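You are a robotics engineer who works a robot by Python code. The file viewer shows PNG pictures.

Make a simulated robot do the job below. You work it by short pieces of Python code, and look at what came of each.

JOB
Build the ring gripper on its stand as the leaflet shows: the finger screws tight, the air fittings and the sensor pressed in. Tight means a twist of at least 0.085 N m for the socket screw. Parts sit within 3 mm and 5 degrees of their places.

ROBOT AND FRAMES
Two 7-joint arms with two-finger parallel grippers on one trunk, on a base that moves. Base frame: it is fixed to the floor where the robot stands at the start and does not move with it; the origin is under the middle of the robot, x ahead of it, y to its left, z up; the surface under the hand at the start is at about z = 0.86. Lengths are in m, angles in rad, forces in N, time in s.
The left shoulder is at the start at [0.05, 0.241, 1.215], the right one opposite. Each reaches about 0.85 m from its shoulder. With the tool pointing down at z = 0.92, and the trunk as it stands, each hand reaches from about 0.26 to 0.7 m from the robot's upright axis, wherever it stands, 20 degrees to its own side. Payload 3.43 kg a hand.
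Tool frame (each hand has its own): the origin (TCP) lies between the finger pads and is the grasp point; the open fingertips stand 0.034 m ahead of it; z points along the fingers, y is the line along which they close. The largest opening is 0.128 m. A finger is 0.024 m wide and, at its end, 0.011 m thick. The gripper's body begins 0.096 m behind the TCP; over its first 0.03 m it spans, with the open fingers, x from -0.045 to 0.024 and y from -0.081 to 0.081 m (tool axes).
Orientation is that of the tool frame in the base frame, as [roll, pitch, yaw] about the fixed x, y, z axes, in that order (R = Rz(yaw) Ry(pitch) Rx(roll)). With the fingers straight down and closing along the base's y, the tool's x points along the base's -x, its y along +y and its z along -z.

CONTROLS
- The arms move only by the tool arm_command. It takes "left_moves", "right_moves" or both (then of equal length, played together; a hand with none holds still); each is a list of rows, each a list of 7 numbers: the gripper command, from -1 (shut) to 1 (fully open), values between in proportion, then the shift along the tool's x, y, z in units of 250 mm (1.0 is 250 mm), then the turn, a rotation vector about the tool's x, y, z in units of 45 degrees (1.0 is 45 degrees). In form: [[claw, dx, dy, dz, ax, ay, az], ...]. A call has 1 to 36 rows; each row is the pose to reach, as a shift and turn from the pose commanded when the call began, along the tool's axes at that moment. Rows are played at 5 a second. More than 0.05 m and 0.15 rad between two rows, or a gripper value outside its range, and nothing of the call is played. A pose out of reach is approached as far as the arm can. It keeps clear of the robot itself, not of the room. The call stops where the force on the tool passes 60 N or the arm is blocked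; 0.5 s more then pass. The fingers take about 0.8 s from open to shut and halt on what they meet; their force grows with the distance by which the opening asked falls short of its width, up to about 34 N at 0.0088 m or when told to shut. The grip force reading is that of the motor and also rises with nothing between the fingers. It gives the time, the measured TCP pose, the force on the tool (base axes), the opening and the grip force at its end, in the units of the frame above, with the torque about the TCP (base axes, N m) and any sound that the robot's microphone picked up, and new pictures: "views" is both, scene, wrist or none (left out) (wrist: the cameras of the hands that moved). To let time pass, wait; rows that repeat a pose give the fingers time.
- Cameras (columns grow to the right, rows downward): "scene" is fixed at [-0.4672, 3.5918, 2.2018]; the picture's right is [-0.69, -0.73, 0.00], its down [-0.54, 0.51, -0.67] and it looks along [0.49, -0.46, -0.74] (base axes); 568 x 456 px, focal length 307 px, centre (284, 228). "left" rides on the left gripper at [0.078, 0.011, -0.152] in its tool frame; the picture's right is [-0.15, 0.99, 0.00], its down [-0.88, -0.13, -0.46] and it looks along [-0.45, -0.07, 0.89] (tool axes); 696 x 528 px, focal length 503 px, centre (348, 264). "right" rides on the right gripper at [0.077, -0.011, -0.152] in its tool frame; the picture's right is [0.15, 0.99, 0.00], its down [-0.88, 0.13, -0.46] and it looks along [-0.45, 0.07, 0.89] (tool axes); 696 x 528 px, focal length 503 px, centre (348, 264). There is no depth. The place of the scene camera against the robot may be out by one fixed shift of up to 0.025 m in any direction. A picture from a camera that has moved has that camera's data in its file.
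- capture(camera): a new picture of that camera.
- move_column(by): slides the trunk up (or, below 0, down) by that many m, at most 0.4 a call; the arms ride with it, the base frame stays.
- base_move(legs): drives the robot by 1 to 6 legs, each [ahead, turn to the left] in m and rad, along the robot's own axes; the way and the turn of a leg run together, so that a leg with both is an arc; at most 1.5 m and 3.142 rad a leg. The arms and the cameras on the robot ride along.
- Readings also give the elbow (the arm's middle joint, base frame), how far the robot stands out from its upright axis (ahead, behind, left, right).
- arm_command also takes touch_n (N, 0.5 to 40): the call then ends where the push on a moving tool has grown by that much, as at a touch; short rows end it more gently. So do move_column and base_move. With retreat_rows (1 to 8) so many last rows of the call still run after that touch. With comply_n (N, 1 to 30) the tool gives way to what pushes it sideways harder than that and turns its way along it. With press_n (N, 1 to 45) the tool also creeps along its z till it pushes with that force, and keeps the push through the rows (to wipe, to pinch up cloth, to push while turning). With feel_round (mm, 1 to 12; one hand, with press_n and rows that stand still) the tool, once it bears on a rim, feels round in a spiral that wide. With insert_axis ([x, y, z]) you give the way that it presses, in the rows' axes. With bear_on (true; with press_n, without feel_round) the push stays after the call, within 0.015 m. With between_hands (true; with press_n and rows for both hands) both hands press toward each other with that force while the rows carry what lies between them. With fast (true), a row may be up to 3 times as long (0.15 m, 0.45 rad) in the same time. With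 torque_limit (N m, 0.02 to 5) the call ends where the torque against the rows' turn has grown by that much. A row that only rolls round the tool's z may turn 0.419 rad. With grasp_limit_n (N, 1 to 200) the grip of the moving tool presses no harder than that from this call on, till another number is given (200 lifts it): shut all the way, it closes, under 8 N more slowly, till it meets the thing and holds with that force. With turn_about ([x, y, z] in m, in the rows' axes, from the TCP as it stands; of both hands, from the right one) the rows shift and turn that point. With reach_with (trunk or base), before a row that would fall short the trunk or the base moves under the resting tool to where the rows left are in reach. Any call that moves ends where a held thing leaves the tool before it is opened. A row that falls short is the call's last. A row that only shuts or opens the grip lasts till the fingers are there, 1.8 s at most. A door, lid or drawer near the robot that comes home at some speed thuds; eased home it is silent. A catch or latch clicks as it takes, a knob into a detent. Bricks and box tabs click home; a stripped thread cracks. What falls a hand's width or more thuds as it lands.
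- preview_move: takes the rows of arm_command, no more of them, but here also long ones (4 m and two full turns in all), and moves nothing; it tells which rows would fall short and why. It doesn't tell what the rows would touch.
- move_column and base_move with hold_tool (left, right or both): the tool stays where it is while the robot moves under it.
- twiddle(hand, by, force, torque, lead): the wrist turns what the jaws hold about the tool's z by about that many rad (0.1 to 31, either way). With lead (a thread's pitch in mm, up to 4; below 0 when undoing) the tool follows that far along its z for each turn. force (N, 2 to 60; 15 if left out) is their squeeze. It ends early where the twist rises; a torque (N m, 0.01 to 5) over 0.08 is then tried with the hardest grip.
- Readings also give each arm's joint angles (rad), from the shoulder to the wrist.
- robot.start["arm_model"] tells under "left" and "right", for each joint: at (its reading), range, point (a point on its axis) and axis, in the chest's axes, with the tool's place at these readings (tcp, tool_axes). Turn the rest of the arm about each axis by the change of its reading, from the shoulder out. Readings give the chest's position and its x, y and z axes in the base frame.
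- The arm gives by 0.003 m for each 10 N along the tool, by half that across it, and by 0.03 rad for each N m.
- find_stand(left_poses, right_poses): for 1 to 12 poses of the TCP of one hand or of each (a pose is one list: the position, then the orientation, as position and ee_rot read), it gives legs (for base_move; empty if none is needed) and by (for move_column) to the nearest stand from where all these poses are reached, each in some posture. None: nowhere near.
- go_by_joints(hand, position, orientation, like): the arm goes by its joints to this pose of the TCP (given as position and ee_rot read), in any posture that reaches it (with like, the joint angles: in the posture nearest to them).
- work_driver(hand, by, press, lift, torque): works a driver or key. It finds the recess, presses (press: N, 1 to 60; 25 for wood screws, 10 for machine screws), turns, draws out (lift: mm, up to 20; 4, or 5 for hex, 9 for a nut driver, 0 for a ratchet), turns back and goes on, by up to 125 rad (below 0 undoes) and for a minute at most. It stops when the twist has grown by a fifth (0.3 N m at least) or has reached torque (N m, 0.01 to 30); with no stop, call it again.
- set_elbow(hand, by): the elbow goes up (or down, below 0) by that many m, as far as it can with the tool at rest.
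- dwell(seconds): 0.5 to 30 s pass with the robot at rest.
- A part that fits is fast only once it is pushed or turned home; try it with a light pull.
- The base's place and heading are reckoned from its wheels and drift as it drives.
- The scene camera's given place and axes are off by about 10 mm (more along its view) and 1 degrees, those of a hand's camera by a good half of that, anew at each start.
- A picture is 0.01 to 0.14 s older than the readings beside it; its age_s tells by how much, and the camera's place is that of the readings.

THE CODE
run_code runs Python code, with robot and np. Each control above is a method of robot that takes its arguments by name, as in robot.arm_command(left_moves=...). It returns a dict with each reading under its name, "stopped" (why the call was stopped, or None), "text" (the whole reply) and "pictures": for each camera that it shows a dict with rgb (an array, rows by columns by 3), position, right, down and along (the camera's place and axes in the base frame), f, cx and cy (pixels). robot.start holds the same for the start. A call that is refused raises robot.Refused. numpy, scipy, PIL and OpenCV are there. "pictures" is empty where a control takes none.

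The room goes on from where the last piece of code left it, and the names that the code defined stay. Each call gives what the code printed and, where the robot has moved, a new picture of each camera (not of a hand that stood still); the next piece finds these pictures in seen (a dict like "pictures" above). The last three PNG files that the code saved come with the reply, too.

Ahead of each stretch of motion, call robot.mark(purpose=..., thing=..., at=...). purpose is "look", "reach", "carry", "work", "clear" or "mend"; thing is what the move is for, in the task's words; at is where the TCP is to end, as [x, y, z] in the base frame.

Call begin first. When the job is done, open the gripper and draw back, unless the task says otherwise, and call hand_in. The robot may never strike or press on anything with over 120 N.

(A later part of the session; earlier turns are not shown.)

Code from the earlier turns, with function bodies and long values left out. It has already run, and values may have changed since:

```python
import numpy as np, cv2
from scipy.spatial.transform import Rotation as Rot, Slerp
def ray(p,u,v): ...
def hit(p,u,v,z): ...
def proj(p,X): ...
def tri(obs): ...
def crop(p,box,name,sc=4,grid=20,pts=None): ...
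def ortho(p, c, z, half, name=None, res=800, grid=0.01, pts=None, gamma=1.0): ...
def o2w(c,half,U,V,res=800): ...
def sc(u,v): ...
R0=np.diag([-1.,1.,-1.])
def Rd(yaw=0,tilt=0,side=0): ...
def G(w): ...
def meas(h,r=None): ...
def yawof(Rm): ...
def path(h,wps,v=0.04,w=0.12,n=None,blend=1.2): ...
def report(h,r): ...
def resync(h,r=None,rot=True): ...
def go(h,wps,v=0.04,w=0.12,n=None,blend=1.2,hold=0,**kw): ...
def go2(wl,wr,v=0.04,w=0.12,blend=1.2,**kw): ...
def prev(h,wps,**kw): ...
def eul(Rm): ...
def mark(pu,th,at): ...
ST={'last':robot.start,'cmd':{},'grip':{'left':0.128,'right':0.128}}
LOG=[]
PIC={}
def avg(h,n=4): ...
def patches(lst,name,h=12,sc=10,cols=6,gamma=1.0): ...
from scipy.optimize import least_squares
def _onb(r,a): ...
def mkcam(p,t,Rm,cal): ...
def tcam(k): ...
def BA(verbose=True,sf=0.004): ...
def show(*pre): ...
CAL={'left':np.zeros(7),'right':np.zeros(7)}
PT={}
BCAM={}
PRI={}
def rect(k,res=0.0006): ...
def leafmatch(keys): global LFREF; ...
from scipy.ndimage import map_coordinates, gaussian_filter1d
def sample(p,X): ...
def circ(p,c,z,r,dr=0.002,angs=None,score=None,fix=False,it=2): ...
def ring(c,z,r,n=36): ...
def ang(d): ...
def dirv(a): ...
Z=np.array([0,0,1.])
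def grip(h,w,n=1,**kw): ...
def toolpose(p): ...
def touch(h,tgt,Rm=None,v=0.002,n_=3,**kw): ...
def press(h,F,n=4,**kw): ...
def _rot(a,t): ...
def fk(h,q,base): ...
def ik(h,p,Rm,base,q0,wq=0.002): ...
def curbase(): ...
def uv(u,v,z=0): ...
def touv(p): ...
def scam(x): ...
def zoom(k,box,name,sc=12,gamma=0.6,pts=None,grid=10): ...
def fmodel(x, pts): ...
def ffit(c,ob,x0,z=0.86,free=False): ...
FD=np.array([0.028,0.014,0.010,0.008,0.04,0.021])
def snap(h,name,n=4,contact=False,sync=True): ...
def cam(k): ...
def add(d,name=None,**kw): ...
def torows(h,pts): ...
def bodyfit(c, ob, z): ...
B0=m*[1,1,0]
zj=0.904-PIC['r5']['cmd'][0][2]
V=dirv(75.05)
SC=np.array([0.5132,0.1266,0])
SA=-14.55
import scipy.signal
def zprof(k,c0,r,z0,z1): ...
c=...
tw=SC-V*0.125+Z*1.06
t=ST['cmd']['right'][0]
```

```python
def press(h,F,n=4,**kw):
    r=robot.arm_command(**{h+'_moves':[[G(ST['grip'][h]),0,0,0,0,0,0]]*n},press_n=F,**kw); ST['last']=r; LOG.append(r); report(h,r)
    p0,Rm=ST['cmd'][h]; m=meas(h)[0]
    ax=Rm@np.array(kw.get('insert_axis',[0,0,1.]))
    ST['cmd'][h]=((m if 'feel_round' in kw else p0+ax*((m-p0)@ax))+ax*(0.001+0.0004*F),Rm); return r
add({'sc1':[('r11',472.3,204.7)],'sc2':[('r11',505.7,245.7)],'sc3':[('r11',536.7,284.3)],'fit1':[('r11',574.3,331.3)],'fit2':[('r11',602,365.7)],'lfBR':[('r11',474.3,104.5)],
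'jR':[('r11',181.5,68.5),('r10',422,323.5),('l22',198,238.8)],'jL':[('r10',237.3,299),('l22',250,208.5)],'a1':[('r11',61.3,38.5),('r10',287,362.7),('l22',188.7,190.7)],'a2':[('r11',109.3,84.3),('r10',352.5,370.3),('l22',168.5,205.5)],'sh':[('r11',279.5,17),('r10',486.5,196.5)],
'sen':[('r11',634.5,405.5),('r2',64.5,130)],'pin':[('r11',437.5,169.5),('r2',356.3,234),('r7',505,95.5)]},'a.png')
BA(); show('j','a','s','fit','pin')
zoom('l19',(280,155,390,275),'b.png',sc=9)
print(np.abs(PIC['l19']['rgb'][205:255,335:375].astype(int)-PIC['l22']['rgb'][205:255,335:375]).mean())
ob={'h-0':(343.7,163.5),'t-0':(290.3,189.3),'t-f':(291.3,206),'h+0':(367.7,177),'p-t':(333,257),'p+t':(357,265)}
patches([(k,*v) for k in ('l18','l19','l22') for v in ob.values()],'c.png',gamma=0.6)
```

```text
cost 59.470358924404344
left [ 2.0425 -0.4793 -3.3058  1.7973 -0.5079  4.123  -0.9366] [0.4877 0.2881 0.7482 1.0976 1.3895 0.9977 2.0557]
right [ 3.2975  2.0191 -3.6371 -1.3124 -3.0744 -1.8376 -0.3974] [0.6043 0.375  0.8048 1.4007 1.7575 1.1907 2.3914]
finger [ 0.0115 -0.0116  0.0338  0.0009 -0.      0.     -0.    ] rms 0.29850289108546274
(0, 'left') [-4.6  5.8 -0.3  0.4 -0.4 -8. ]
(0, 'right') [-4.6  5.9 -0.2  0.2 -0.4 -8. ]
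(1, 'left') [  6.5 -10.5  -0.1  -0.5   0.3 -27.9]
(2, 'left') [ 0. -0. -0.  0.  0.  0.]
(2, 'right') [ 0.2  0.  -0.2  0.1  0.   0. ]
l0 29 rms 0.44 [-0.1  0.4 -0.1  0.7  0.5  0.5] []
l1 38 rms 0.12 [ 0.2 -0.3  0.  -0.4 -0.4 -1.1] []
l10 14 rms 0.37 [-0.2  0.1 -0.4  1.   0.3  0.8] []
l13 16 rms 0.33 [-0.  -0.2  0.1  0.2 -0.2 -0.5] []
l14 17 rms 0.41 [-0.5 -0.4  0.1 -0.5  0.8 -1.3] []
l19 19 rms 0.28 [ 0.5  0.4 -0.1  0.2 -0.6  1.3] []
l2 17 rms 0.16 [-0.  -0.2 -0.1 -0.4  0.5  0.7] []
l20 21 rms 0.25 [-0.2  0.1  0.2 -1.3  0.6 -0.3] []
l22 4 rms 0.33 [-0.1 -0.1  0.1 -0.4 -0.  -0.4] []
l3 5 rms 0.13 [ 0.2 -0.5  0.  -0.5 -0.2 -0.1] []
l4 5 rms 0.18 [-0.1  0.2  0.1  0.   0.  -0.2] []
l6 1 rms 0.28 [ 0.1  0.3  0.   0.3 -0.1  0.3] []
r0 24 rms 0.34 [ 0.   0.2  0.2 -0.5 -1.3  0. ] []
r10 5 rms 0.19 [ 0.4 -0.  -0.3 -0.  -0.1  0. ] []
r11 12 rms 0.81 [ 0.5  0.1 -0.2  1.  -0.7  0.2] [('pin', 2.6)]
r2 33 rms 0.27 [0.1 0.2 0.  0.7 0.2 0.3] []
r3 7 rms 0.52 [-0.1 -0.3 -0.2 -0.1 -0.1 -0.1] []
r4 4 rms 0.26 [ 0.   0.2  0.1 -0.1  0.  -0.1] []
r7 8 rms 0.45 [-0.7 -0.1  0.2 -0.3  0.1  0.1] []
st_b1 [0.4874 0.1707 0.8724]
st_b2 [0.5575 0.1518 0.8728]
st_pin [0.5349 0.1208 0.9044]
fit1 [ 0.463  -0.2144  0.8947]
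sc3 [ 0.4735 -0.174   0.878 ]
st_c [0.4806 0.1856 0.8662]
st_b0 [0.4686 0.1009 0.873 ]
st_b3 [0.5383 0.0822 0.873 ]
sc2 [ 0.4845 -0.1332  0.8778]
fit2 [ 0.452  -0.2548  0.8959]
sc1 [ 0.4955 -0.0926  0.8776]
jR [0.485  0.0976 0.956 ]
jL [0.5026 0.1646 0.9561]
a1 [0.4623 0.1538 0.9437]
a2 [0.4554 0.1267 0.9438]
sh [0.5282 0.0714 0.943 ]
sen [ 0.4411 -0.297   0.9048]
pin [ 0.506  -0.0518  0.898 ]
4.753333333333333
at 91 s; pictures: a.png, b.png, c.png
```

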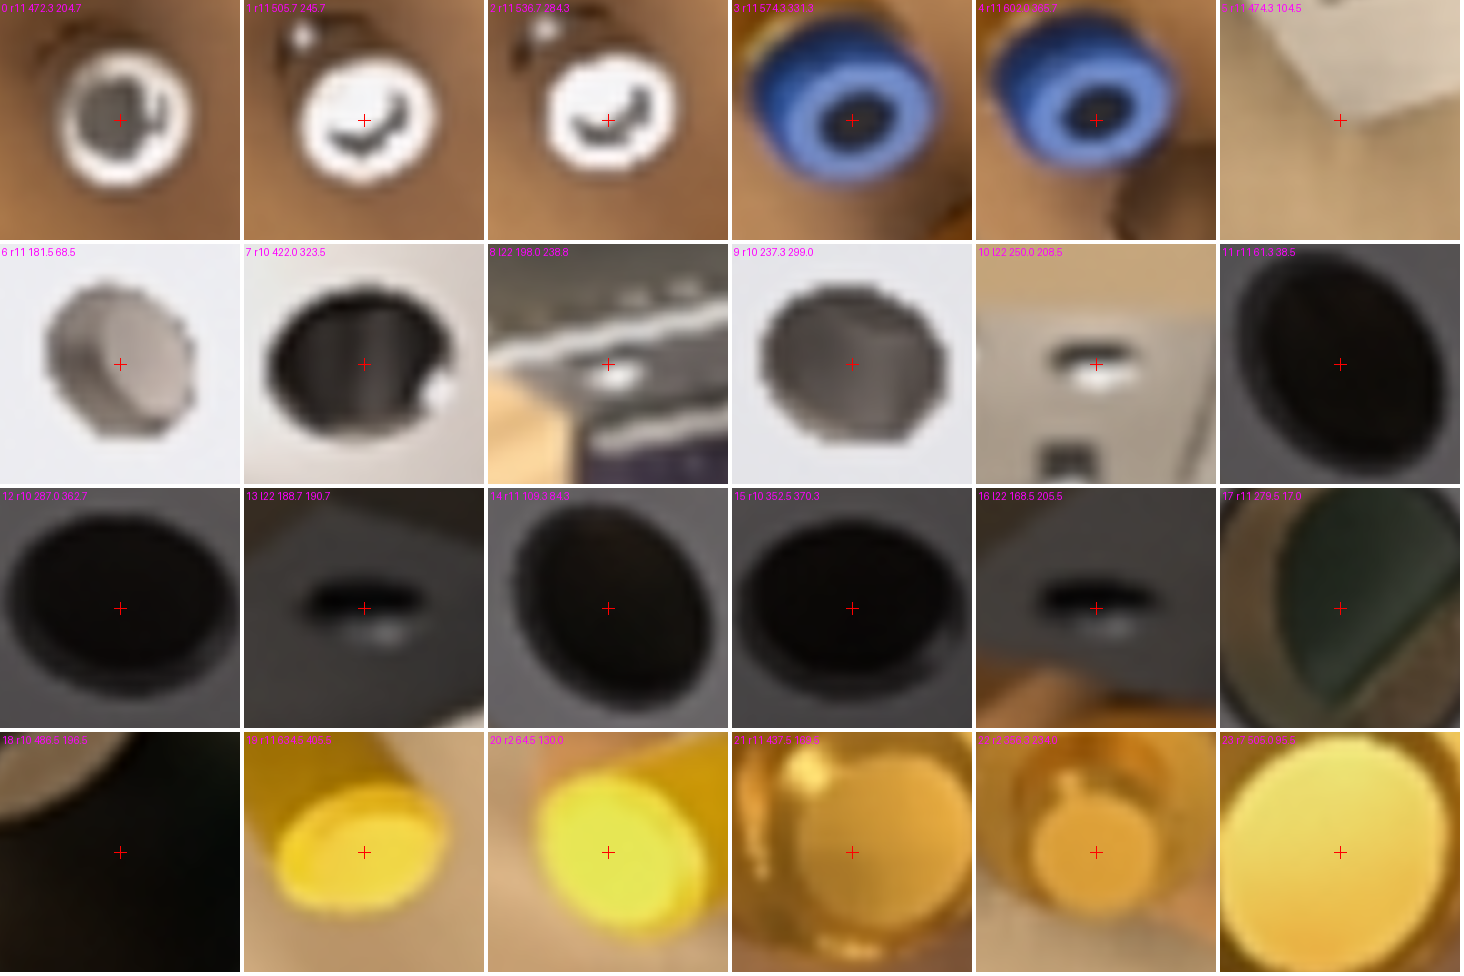

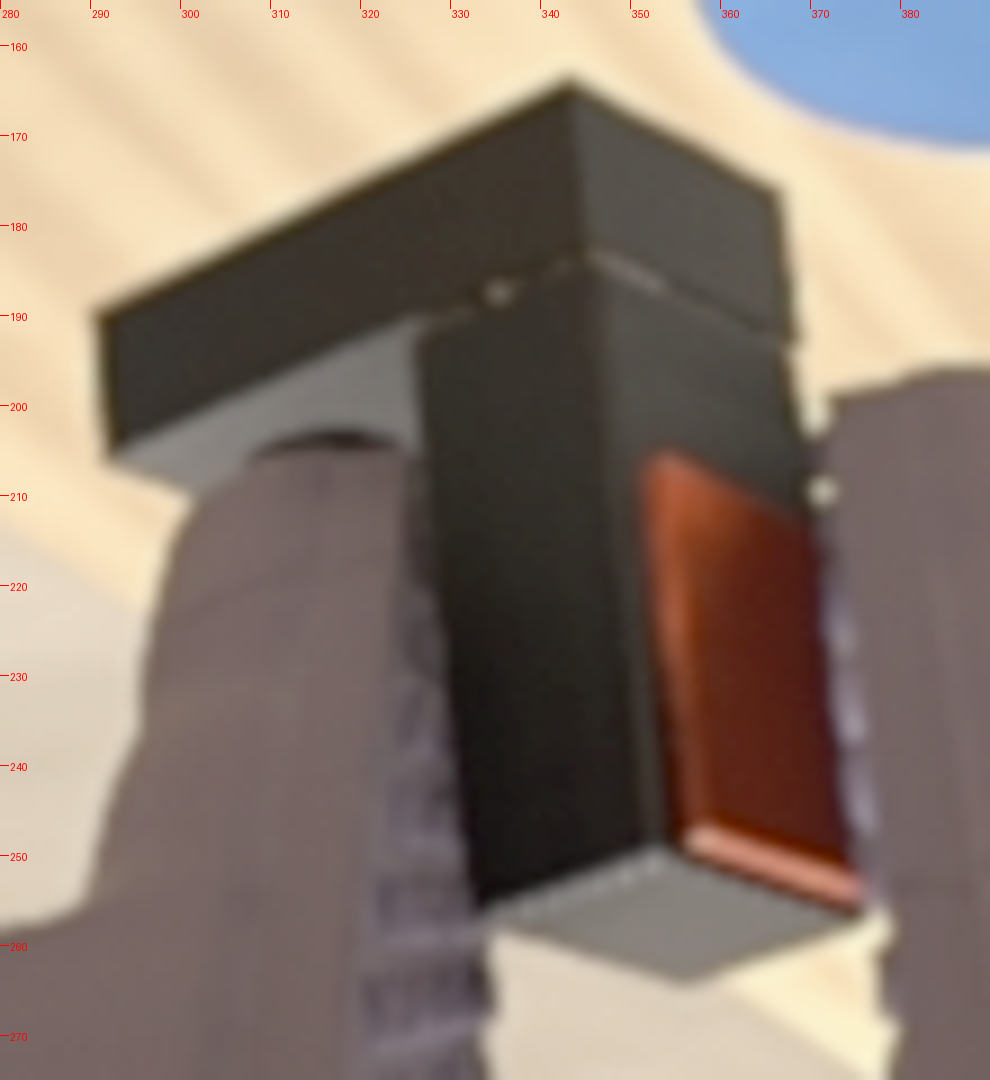

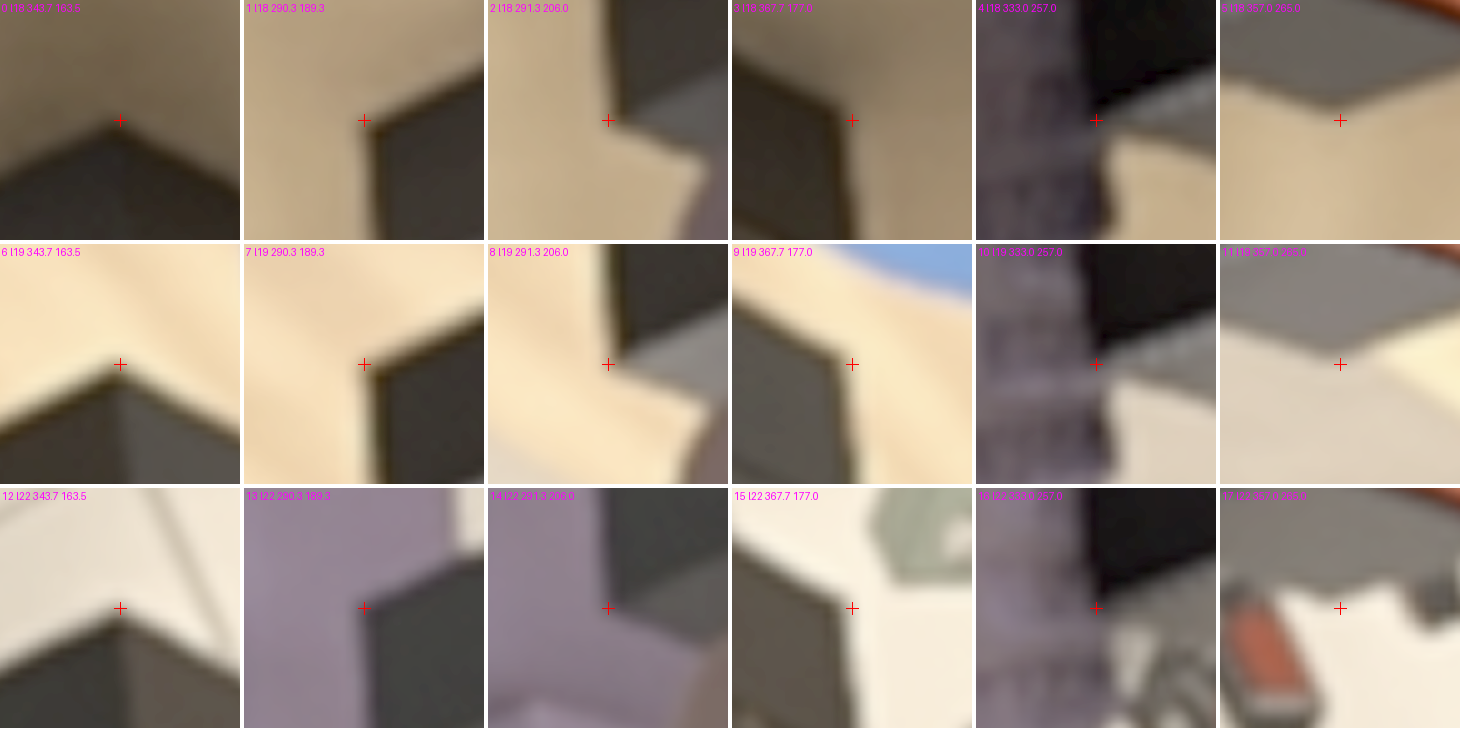

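```python
add({'pin':[('r11',440.7,168.3),('r7',504.2,96)],'sc3':[('r11',537,283.5)],'fit2':[('r11',602.2,365)],'sen':[('r2',65,130)]})
ob={'h-0':(343.3,163.4),'t-0':(290.3,189.3),'t-f':(291.4,206.3),'h+0':(366.7,176),'p-t':(333,257.2),'p+t':(356.5,264.6),'h-f':(345.3,182.7),'h+f':(368.8,193.3)}
x,e=ffit(cam('l18'),ob,[0.8745,0.218,-154],free=True); print(x,e)
t18,R18=toolpose(PIC['l18'])
hole=fmodel([*x[:3],0.86],[(x[3]-0.0065,0,0)])[0]
JA={'F':SA,'L':SA+120,'R':SA-120}; print(ang(PT['jL']-PT['jR'])-90,ang(PT['a1']-PT['a2'])-90)
SA=-14.7; SC=(PT['jL']+PT['jR'])/2*[1,1,0]+dirv(SA)*0.02; print(SC); JA={'F':SA,'L':SA+120,'R':SA-120}; ZJ=0.956
J={k:SC+dirv(a)*0.04+Z*ZJ for k,a in JA.items()}
Q=_rot(Z,np.radians(JA['R']-x[2])); Rp=Q@R18; tp=J['R']+Q@(t18-hole); print(tp,yawof(Rp))
wps=[(tp+Z*0.045,Rp),(tp+Z*0.011,None,None,0.012)]
r=prev('left',wps+[(tp,None)])
if 'every row' in r['text']:
    mark('carry','finger',tp)
    r=go('left',wps,v=0.03)
    snap('left','l23'); snap('right','r12',sync=False)
    zoom('l23',(250,100,430,280),'a.png',sc=6); zoom('r12',(110,0,250,120),'b.png',sc=8)
```

```text
[   0.8849    0.1952 -158.9865    0.0283    0.0153    0.0099    0.008
    0.0355    0.021 ] [ 0.1  0.  -0.1 -0.   0.2  0.4 -0.4  0.1 -0.3 -0.   0.3  0.   0.3 -0.7
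 -0.2  0.4]
-14.726925351911618 -14.34909123495099
[0.5132 0.1261 0.    ]
[0.4762 0.139  0.9999] -74.4602986306562
11 every row is in reach
left t 94.3 pos [0.4755 0.1386 1.0103] yaw -74.8 z [ 0.187 -0.683 -0.706] F [0.6, -0.8, -1.3] T [0.01, 0.0, -0.01] w 0.0165 gf 17.9 stop None
   q [1.243, 1.051, -1.309, 2.189, 1.576, -0.869, -0.22] cmd-meas [0.7 0.4 0.6] chest [0.0611, 0.0688, 1.2083]
    ["left joints allow a turn about the tool's z of: [2.793, -3.142]"]
   l23 est [0.4756 0.1386 1.0105] est-cmd [-0.6 -0.4 -0.4] [ 0.8  0.1 -2.7] est-meas [0.1 0.  0.2]
   r12 est [0.4803 0.0056 1.0516] est-cmd [ 0.5  0.6 -0. ] [-1.   0.7 -2.7] est-meas [0.1 0.2 0. ]
at 94 s; pictures: scene, left, a.png, b.png
```

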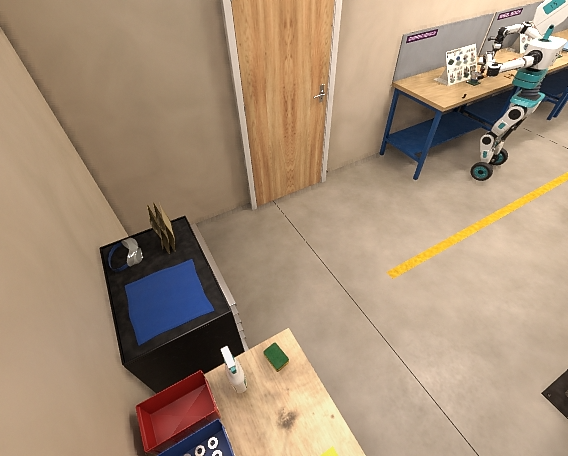

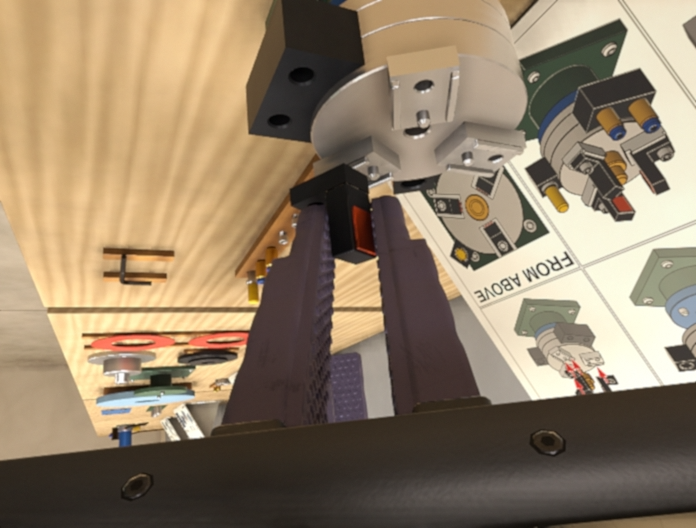

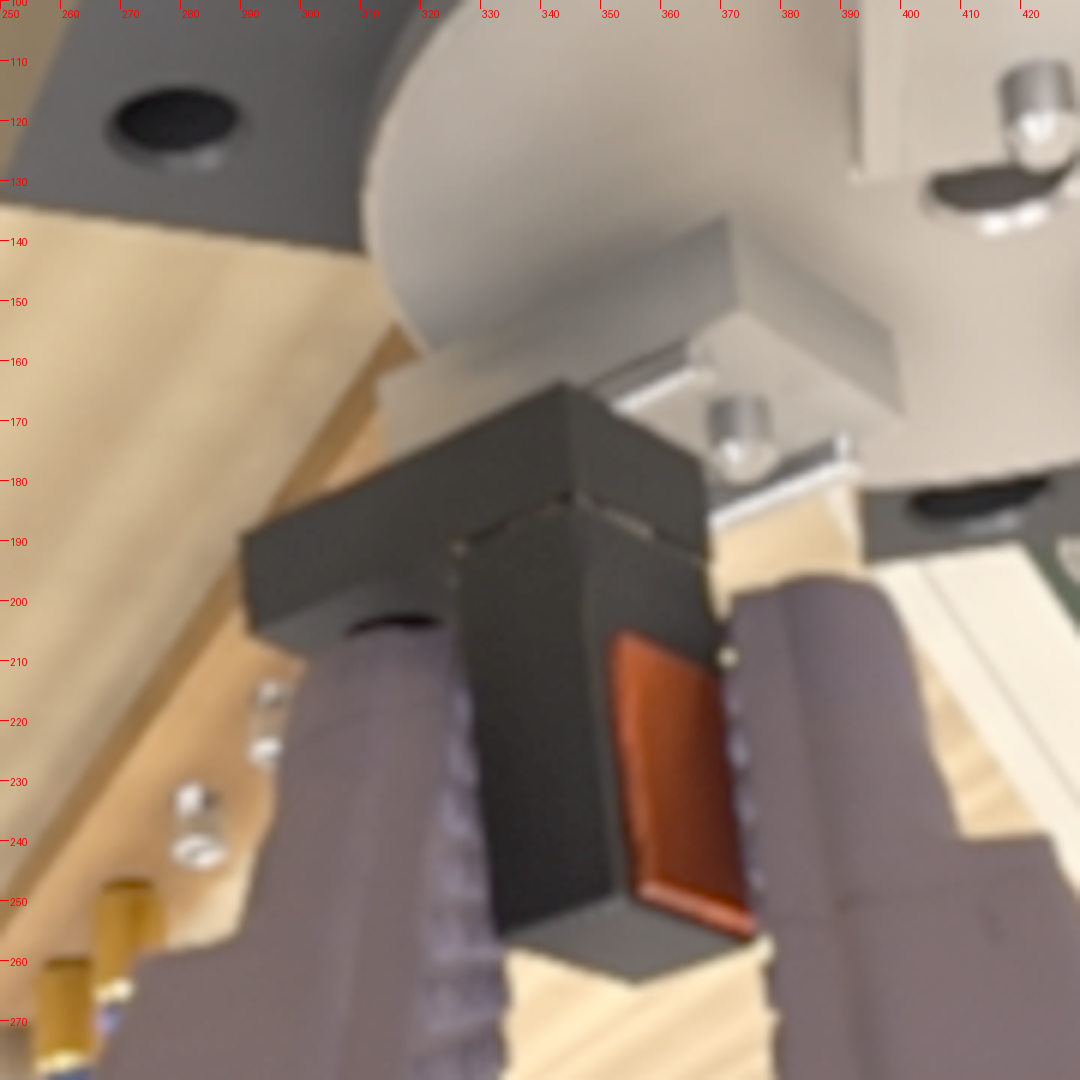

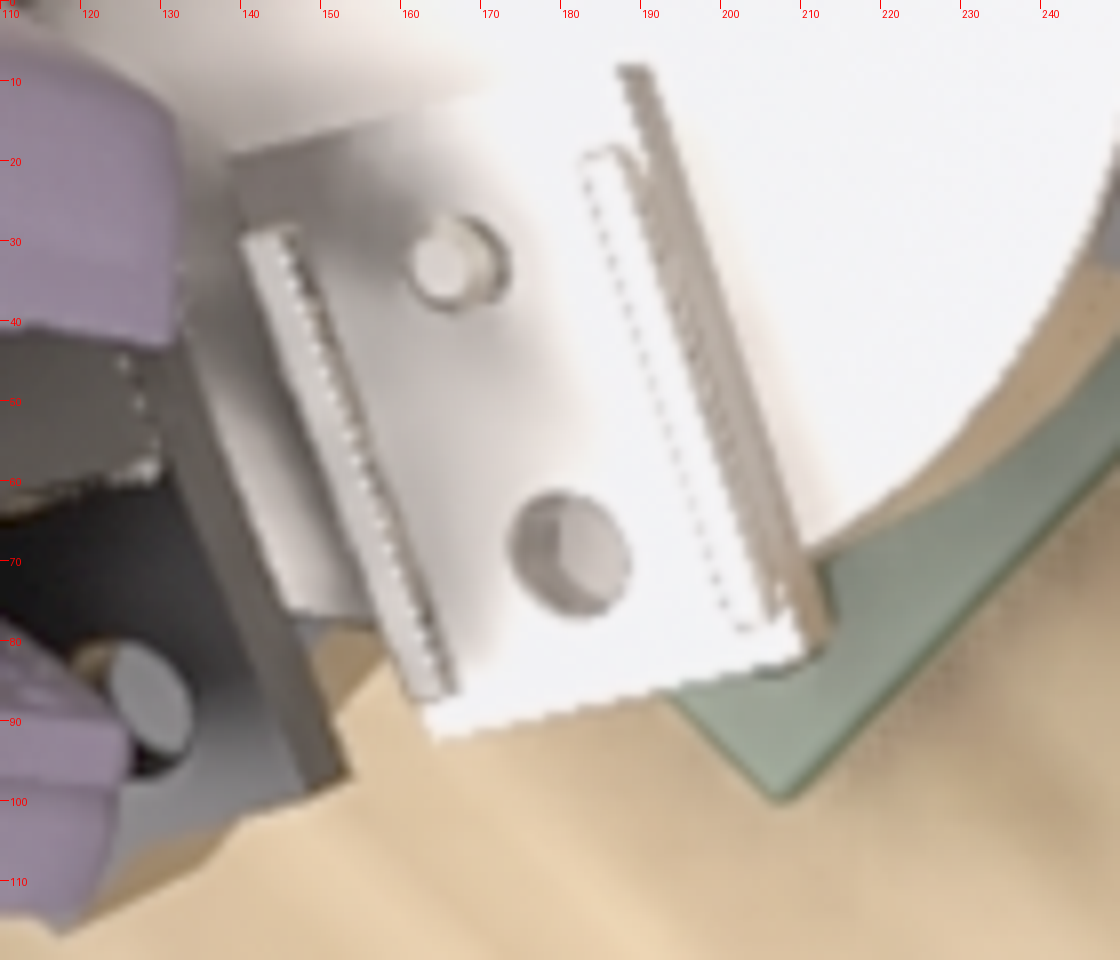

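```python
add({'jL':[('l23',423.5,86.5)],'a1':[('l23',301.3,75.5)],'a2':[('l23',279.7,121.3)],'sh':[('l23',413,184.5)],'jF':[('l23',494.5,158),('r10',357,153.7)],'jR':[('r12',181.3,69.3)],
'key_tip':[('r0',241.5,59),('l23',124,255)]},'c.png')
BA(False); show('j','key')
def ffit2(obs,x0,fixd=False):
    def f(x):
        d=x[4:]; out=[]
        for c,ob in obs:
            pts=[({'h':0,'p':d[2],'t':d[0],'s':d[5]}[n[0]],{'+':d[1]/2,'-':-d[1]/2,'0':0}[n[1]],{'0':0,'f':d[3],'t':d[4]}[n[2]]) for n in ob]
            out.append((proj(c,fmodel(x[:4],pts))-np.array(list(ob.values()))).ravel())
        return np.r_[np.concatenate(out),(d-FD)/(0.0001 if fixd else 0.002)]
    s=least_squares(f,np.r_[x0,FD],x_scale='jac'); return s.x,s.fun.round(1)
FD=np.array([0.028,0.0153,0.010,0.008,0.0355,0.0215])
obr={'t+0':(154.2,96.8),'t+f':(148.7,99),'s0f':(126,88.5),'p+f':(130,59)}
x,e=ffit2([(BCAM['l23'],ob),(BCAM['r12'],obr)],[0.49,0.125,-134,0.967]); print(x,e)
c18=mkcam(PIC['l18'],t18,R18,CAL['left']); x18,_=ffit(c18,ob,[0.8745,0.218,-154],free=True)
t,Rm=BCAM['l23']['t'],BCAM['l23']['R']; print(t+Rm@R18.T@(np.r_[x18[:2],0.86]-t18),ang(Rm@R18.T@dirv(x18[2])))
hole=fmodel(x[:4],[(x[9],0,0)])[0]; print(hole,PT['jR'],PT['jR']-hole)
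```

```text
jR [0.4846 0.0978 0.9561]
jL [0.5022 0.1648 0.9559]
jF [0.5512 0.116  0.9554]
key_tip [ 0.3116 -0.2166  0.8693]
[   0.4837    0.127  -133.3473    0.9665    0.0284    0.0151    0.0104
    0.0081    0.0356    0.0219] [ 0.3  0.1  0.   0.   0.3  0.5 -0.6  0.  -1.1  0.1 -0.8  0.1  0.5 -0.6
 -0.4  0.4  0.1 -0.2 -0.6  0.4  0.  -0.1  1.  -2.1  0.2 -0.1  0.2  0.
  0.1  0.2]
[0.4836 0.1274 0.9667] -133.2064201311931
[0.4687 0.1111 0.9665] [0.4846 0.0978 0.9561] [ 0.0159 -0.0133 -0.0104]
at 94 s; pictures: c.png
```

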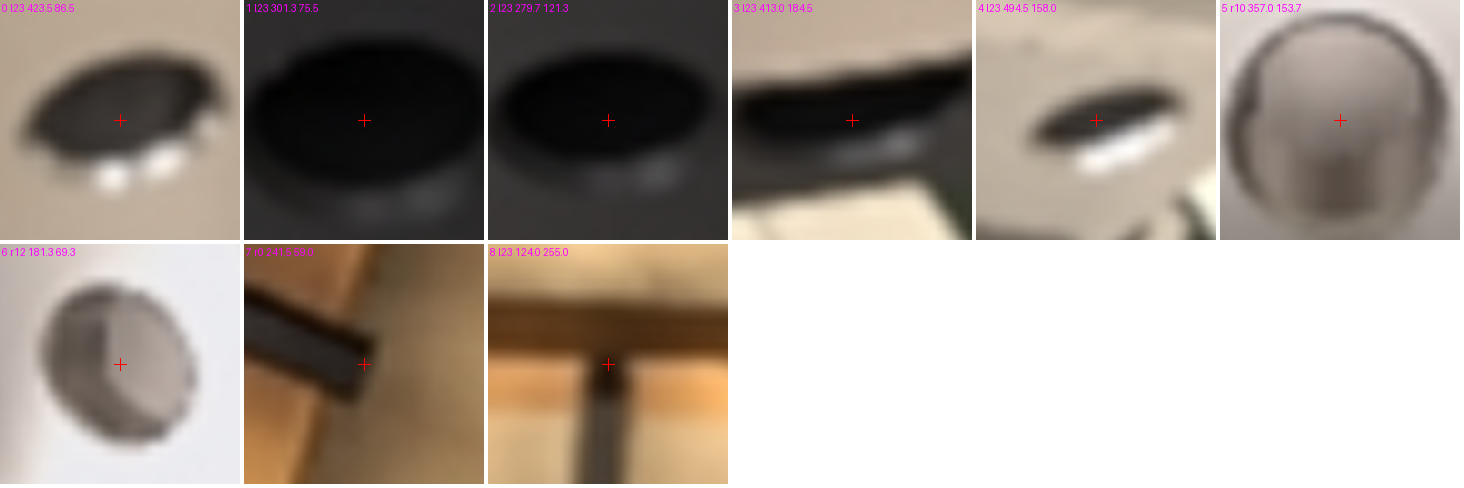

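```python
FD=x[4:].copy()
Q=_rot(Z,np.radians(JA['R']-x[2])); Rp=Q@Rm; tp=PT['jR']+Q@(t-hole); ST['cmd']['left']=(t,Rm)
r=go('left',[(tp+Z*0.008,Rp)],v=0.008)
snap('left','l24'); snap('right','r13',sync=False)
def fwire(x):
    L_,W_,P_,F_,H_,S_=FD; pts=[(a,b*W_/2,c) for a in (0,L_) for b in (-1,1) for c in (0,F_)]+[(a,b*W_/2,c) for a in (0,P_) for b in (-1,1) for c in (F_,H_)]+[(S_,0,F_)]
    return fmodel(x,pts)
xg=np.r_[(PT['jR']-dirv(JA['R'])*FD[5])[:2],JA['R'],ZJ+0.008]
zoom('l24',(250,100,430,280),'a.png',sc=6,pts=proj(cam('l24'),np.r_[fwire(xg),[PT['a2'],PT['a1'],PT['sh']]])); zoom('r13',(110,0,250,120),'b.png',sc=8,pts=proj(BCAM['r12'],fwire(xg)))
```

```text
left t 95.9 pos [0.4928 0.1257 1.0086] yaw -75.6 z [ 0.175 -0.683 -0.709] F [0.6, 0.4, -0.5] T [0.02, 0.02, -0.03] w 0.0165 gf 17.7 stop None
   q [1.25, 0.976, -1.311, 2.112, 1.583, -0.887, -0.243] cmd-meas [-0.3 -0.6 -0.4] chest [0.0611, 0.0687, 1.2083]
    ["left joints allow a turn about the tool's z of: [2.618, -3.142]"]
   l24 est [0.4929 0.1248 1.0084] est-cmd [ 0.4 -0.4  0.2] [1.7 1.1 3.6] est-meas [ 0.1 -0.9 -0.2]
   r13 est [0.4804 0.0056 1.0516] est-cmd [ 0.6  0.6 -0. ] [-1.   0.6 -2.6] est-meas [0.1 0.2 0. ]
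at 96 s; pictures: scene, left, a.png, b.png
```

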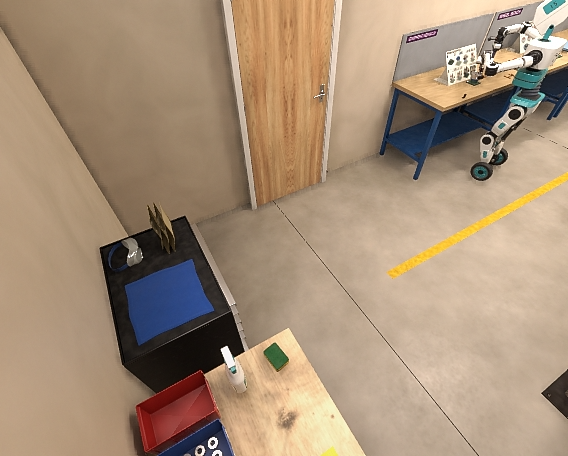

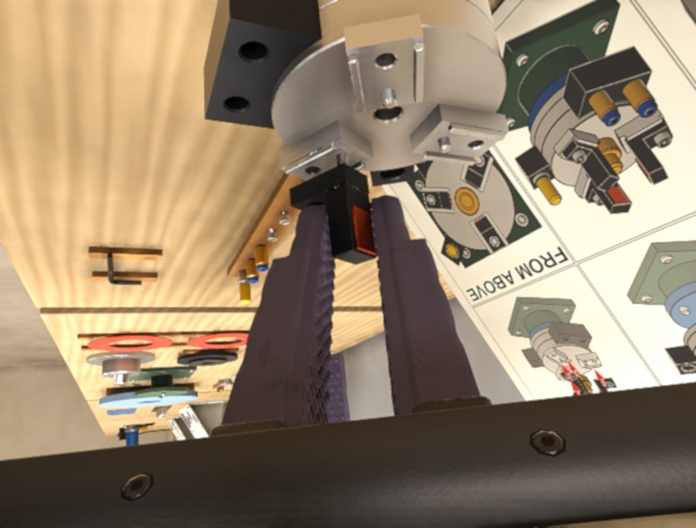

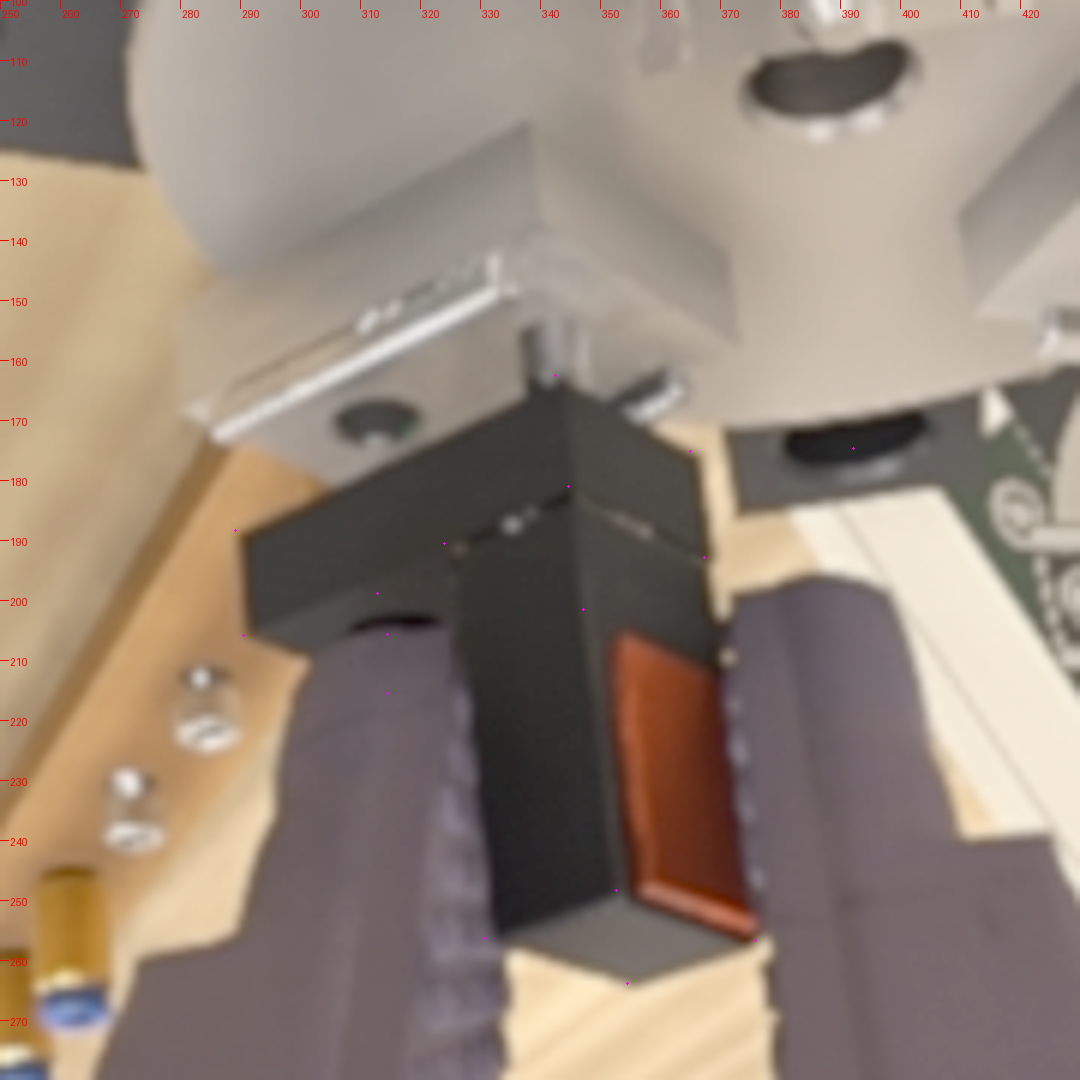

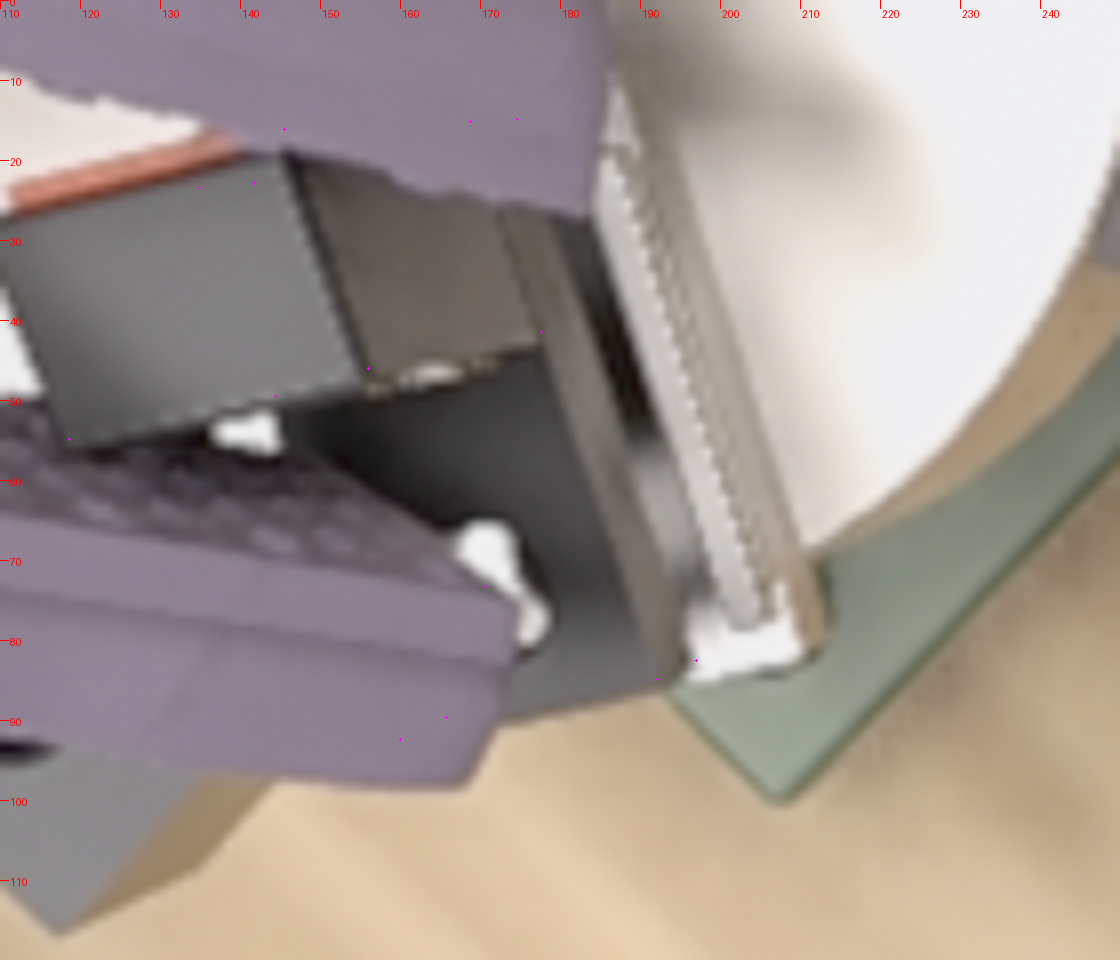

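```python
def refcam(k,ob,sp=0.0007,sr=0.002):
    p=PIC[k]; t,Rm=toolpose(p)
    def mk(d): return mkcam(p,t+d[:3],Rot.from_rotvec(d[3:]).as_matrix()@Rm,CAL[p['hand']])
    X=np.array([PT[n] for n in ob]); u=np.array(list(ob.values()))
    s=least_squares(lambda d:np.r_[(proj(mk(d),X)-u).ravel()/0.5,d[:3]/sp,d[3:]/sr],np.zeros(6),x_scale=1e-3)
    print('  ref',k,(s.x*1e3).round(1),(s.fun[:-6]*0.5).round(1)); return mk(s.x)
cl=refcam('l24',{'jR':(313,170.8),'sh':(392.7,174.3),'a2':(236.5,104),'a1':(254.3,51),'jL':(385.7,61),'jF':(476.3,144)})
obr={'t+0':(196.7,84),'t+f':(192,86.5),'p+f':(177.3,43),'p+t':(155.5,47.5),'p-t':(118.3,56.5),'h+t':(145,18)}
x,e=ffit2([(cl,ob),(BCAM['r12'],obr)],xg,fixd=True); print(x,e)
hole=fmodel(x[:4],[(x[9],0,0)])[0]; d=PT['jR']-hole; print(d, xg[:2]-x[:2])
d[:2]=(d[:2]+xg[:2]-x[:2])/2
if np.linalg.norm(d[:2])<0.0015:
    t=ST['cmd']['left'][0]; tp=t+d; print('seat at',tp)
    r=go('left',[(tp+Z*0.0062,None)],v=0.002,blend=0.3)
    r=touch('left',tp-Z*0.002,v=0.001,n_=2.5)
    snap('left','l25',contact=True,sync=False); snap('right','r14',sync=False)
    xg[3]=ZJ
    zoom('l25',(250,100,430,280),'a.png',sc=6,pts=proj(cam('l25'),fwire(xg))); zoom('r14',(110,0,250,120),'b.png',sc=8,pts=proj(BCAM['r12'],fwire(xg)))
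```

```text
ref l24 [-0.7 -0.3  0.2 -0.3  1.5  1.9] [ 0.   0.   0.9 -0.1  0.6  0.3 -1.1  0.2  0.5 -0.3 -0.9 -0.1]
[   0.4997    0.1131 -134.5854    0.9647    0.0285    0.0151    0.0103
    0.0081    0.0356    0.0219] [ 0.4  0.  -0.1 -0.1  0.1  0.4 -0.5  0.1 -1.2  0.1 -1.   0.3  0.6 -0.7
 -0.3  0.5  0.2 -0.3  0.1 -0.3  0.1 -0.3  0.2 -0.3  0.  -0.2  0.1 -0.5
  0.1 -0.  -0.3 -0.   0.   0. ]
[ 0.0003  0.0003 -0.0086] [0.0004 0.0002]
seat at [0.4932 0.125  0.9998]
left t 96.5 pos [0.4917 0.1252 1.0067] yaw -75.6 z [ 0.178 -0.684 -0.707] F [-0.3, -0.1, -0.8] T [-0.01, -0.01, 0.01] w 0.0165 gf 18.3 stop None
   q [1.244, 0.976, -1.312, 2.11, 1.58, -0.883, -0.246] cmd-meas [ 1.5 -0.2 -0.7] chest [0.0611, 0.0688, 1.2083]
    ["left joints allow a turn about the tool's z of: [2.618, -3.142]"]
left t 99.0 pos [0.4925 0.1245 0.9994] yaw -75.5 z [ 0.178 -0.685 -0.707] F [-0.1, -0.3, 1.5] T [0.01, -0.03, 0.03] w 0.0165 gf 17.7 stop stopped in row 9 (left hand): the force on the tool changed by as much as was asked; the commanded pose now lies on the row's line, as far along as the tool got
   q [1.23, 0.974, -1.318, 2.105, 1.569, -0.871, -0.251] cmd-meas [ 0.7  0.5 -1.6] chest [0.061, 0.0688, 1.2083]
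    ["left joints allow a turn about the tool's z of: [2.618, -3.142]", "stopped in row 9 (left hand): the force on the tool changed by as much as was asked; the commanded pose now lies on the row's line, as far along as the tool got"]
   RESYNC
   l25 est [0.492  0.1243 0.9999] est-cmd [-1.3 -0.7  0.5] [-0.2  0.3  3.4] est-meas [-0.5 -0.2  0.5]
   r14 est [0.4803 0.0056 1.0516] est-cmd [ 0.5  0.6 -0. ] [-1.   0.7 -2.7] est-meas [0.1 0.2 0. ]
at 99 s; pictures: scene, left, a.png, b.png
```

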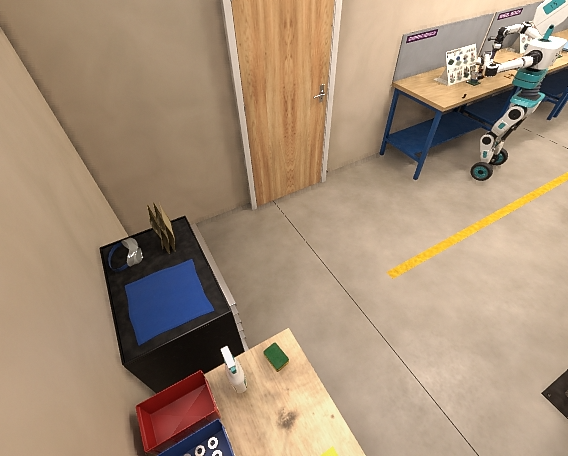

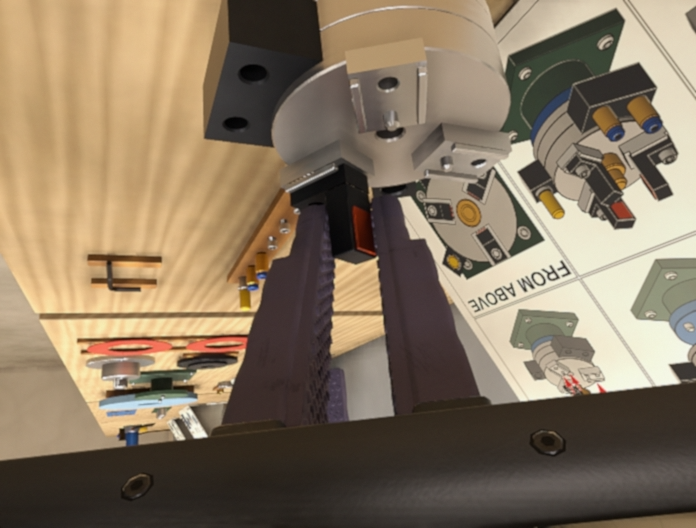

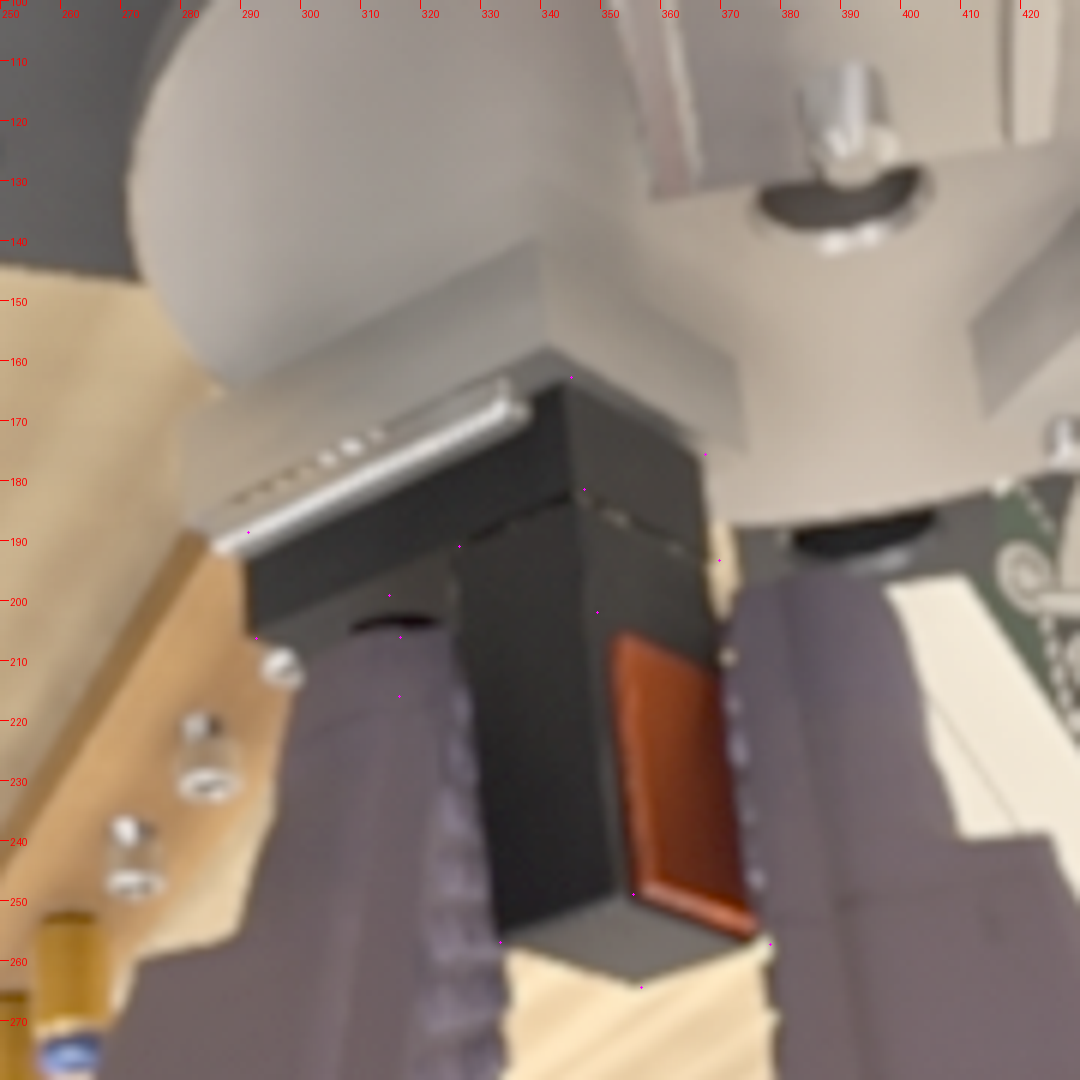

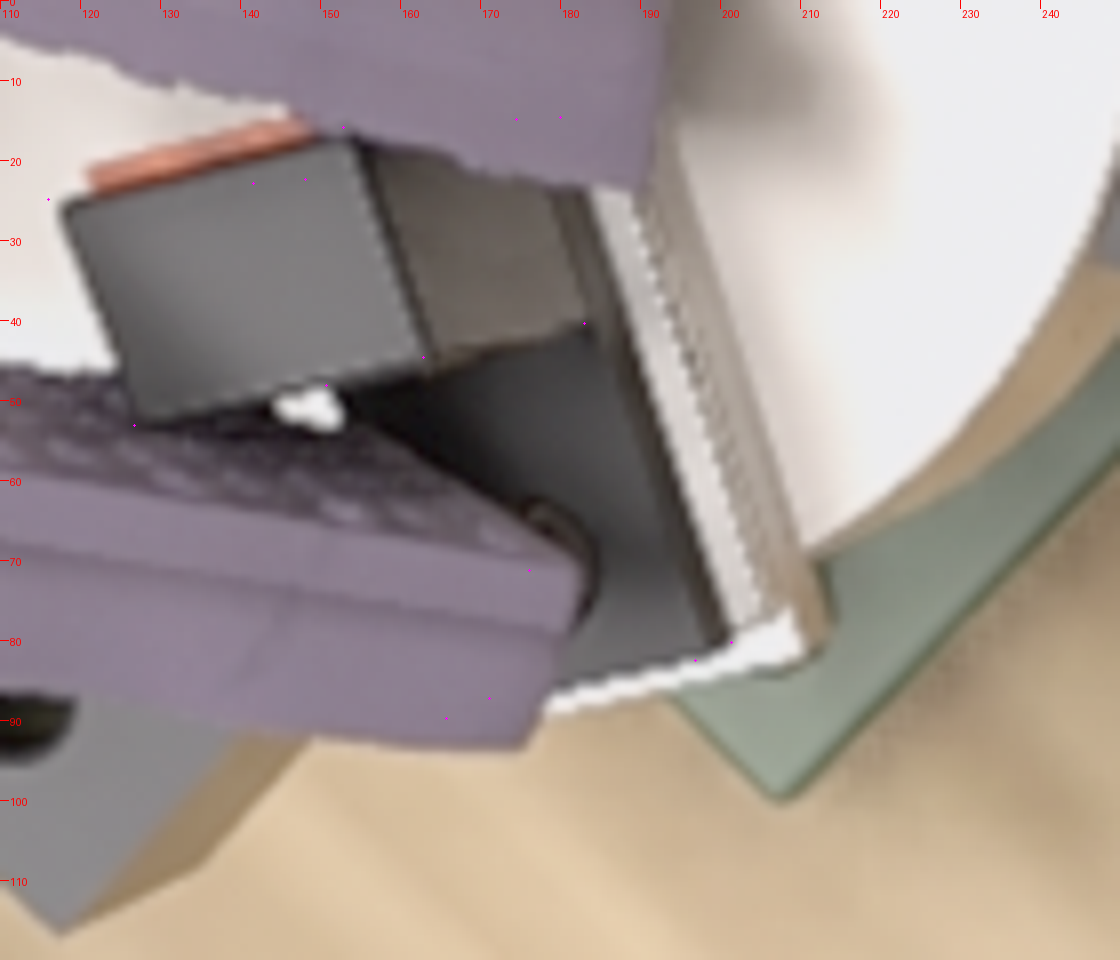

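```python
t,Rm=ST['cmd']['left']
mark('clear','finger',t+Z*0.06)
r=grip('left',0.03)
f1=np.array([0.442,0.48,0])
mark('reach','centre pin and second finger',PT['pin']*[1,1,0]+Z*0.92)
r=go2([(t+Z*0.045+V*0.015,None,None,0.02),(f1+Z*1.0,Rd(-100),0.045)],[(PT['pin']*[1,1,0]+Z*0.97,Rd(JA['R']),0.036)],v=0.035)
snap('left','l26'); snap('right','r15')
```

```text
left t 99.8 pos [0.4926 0.1246 0.9993] yaw -76.1 z [ 0.17  -0.686 -0.707] F [-0.2, 0.7, -0.5] T [-0.02, -0.01, -0.01] w 0.0296 gf 0.1 stop None
   q [1.23, 0.972, -1.316, 2.1, 1.58, -0.874, -0.269] cmd-meas [0.6 0.4 0.1] chest [0.0611, 0.0688, 1.2083]
    ["left joints allow a turn about the tool's z of: [2.618, -3.142]"]
left t 103.4 pos [0.444  0.4807 0.9995] yaw -100.2 z [-0.001  0.    -1.   ] F [0.4, 0.2, -0.6] T [-0.01, 0.0, -0.04] w 0.0457 gf 0.0 stop None
   q [1.356, 1.471, -1.25, 1.974, 1.593, -1.677, -1.227] cmd-meas [-2.  -0.7  0.5] chest [0.0606, 0.0676, 1.2069]
    ["left joints allow a turn about the tool's z of: [1.745, -4.189]", "right joints allow a turn about the tool's z of: [2.618, -3.316]"]
right t 103.4 pos [ 0.5057 -0.0503  0.9693] yaw -135.0 z [-0.004  0.001 -1.   ] F [-0.5, -0.1, -0.7] T [0.04, 0.04, -0.01] w 0.0365 gf 0.2 stop None
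   q [1.637, 0.534, -1.658, 1.754, -1.52, 1.508, 0.407] cmd-meas [ 0.5 -1.6  0.7] chest [0.0606, 0.0676, 1.2069]
    ["left joints allow a turn about the tool's z of: [1.745, -4.189]", "right joints allow a turn about the tool's z of: [2.618, -3.316]"]
   l26 est [0.4431 0.48   0.9997] est-cmd [ 1.1  0.  -0.3] [-0.1  0.4 -2.7] est-meas [-0.9 -0.7  0.2]
   r15 est [ 0.5062 -0.0511  0.9696] est-cmd [ 0.   0.8 -0.4] [ 0.5  2.3 -4. ] est-meas [ 0.5 -0.8  0.3]
at 103 s; pictures: scene, right, left
```

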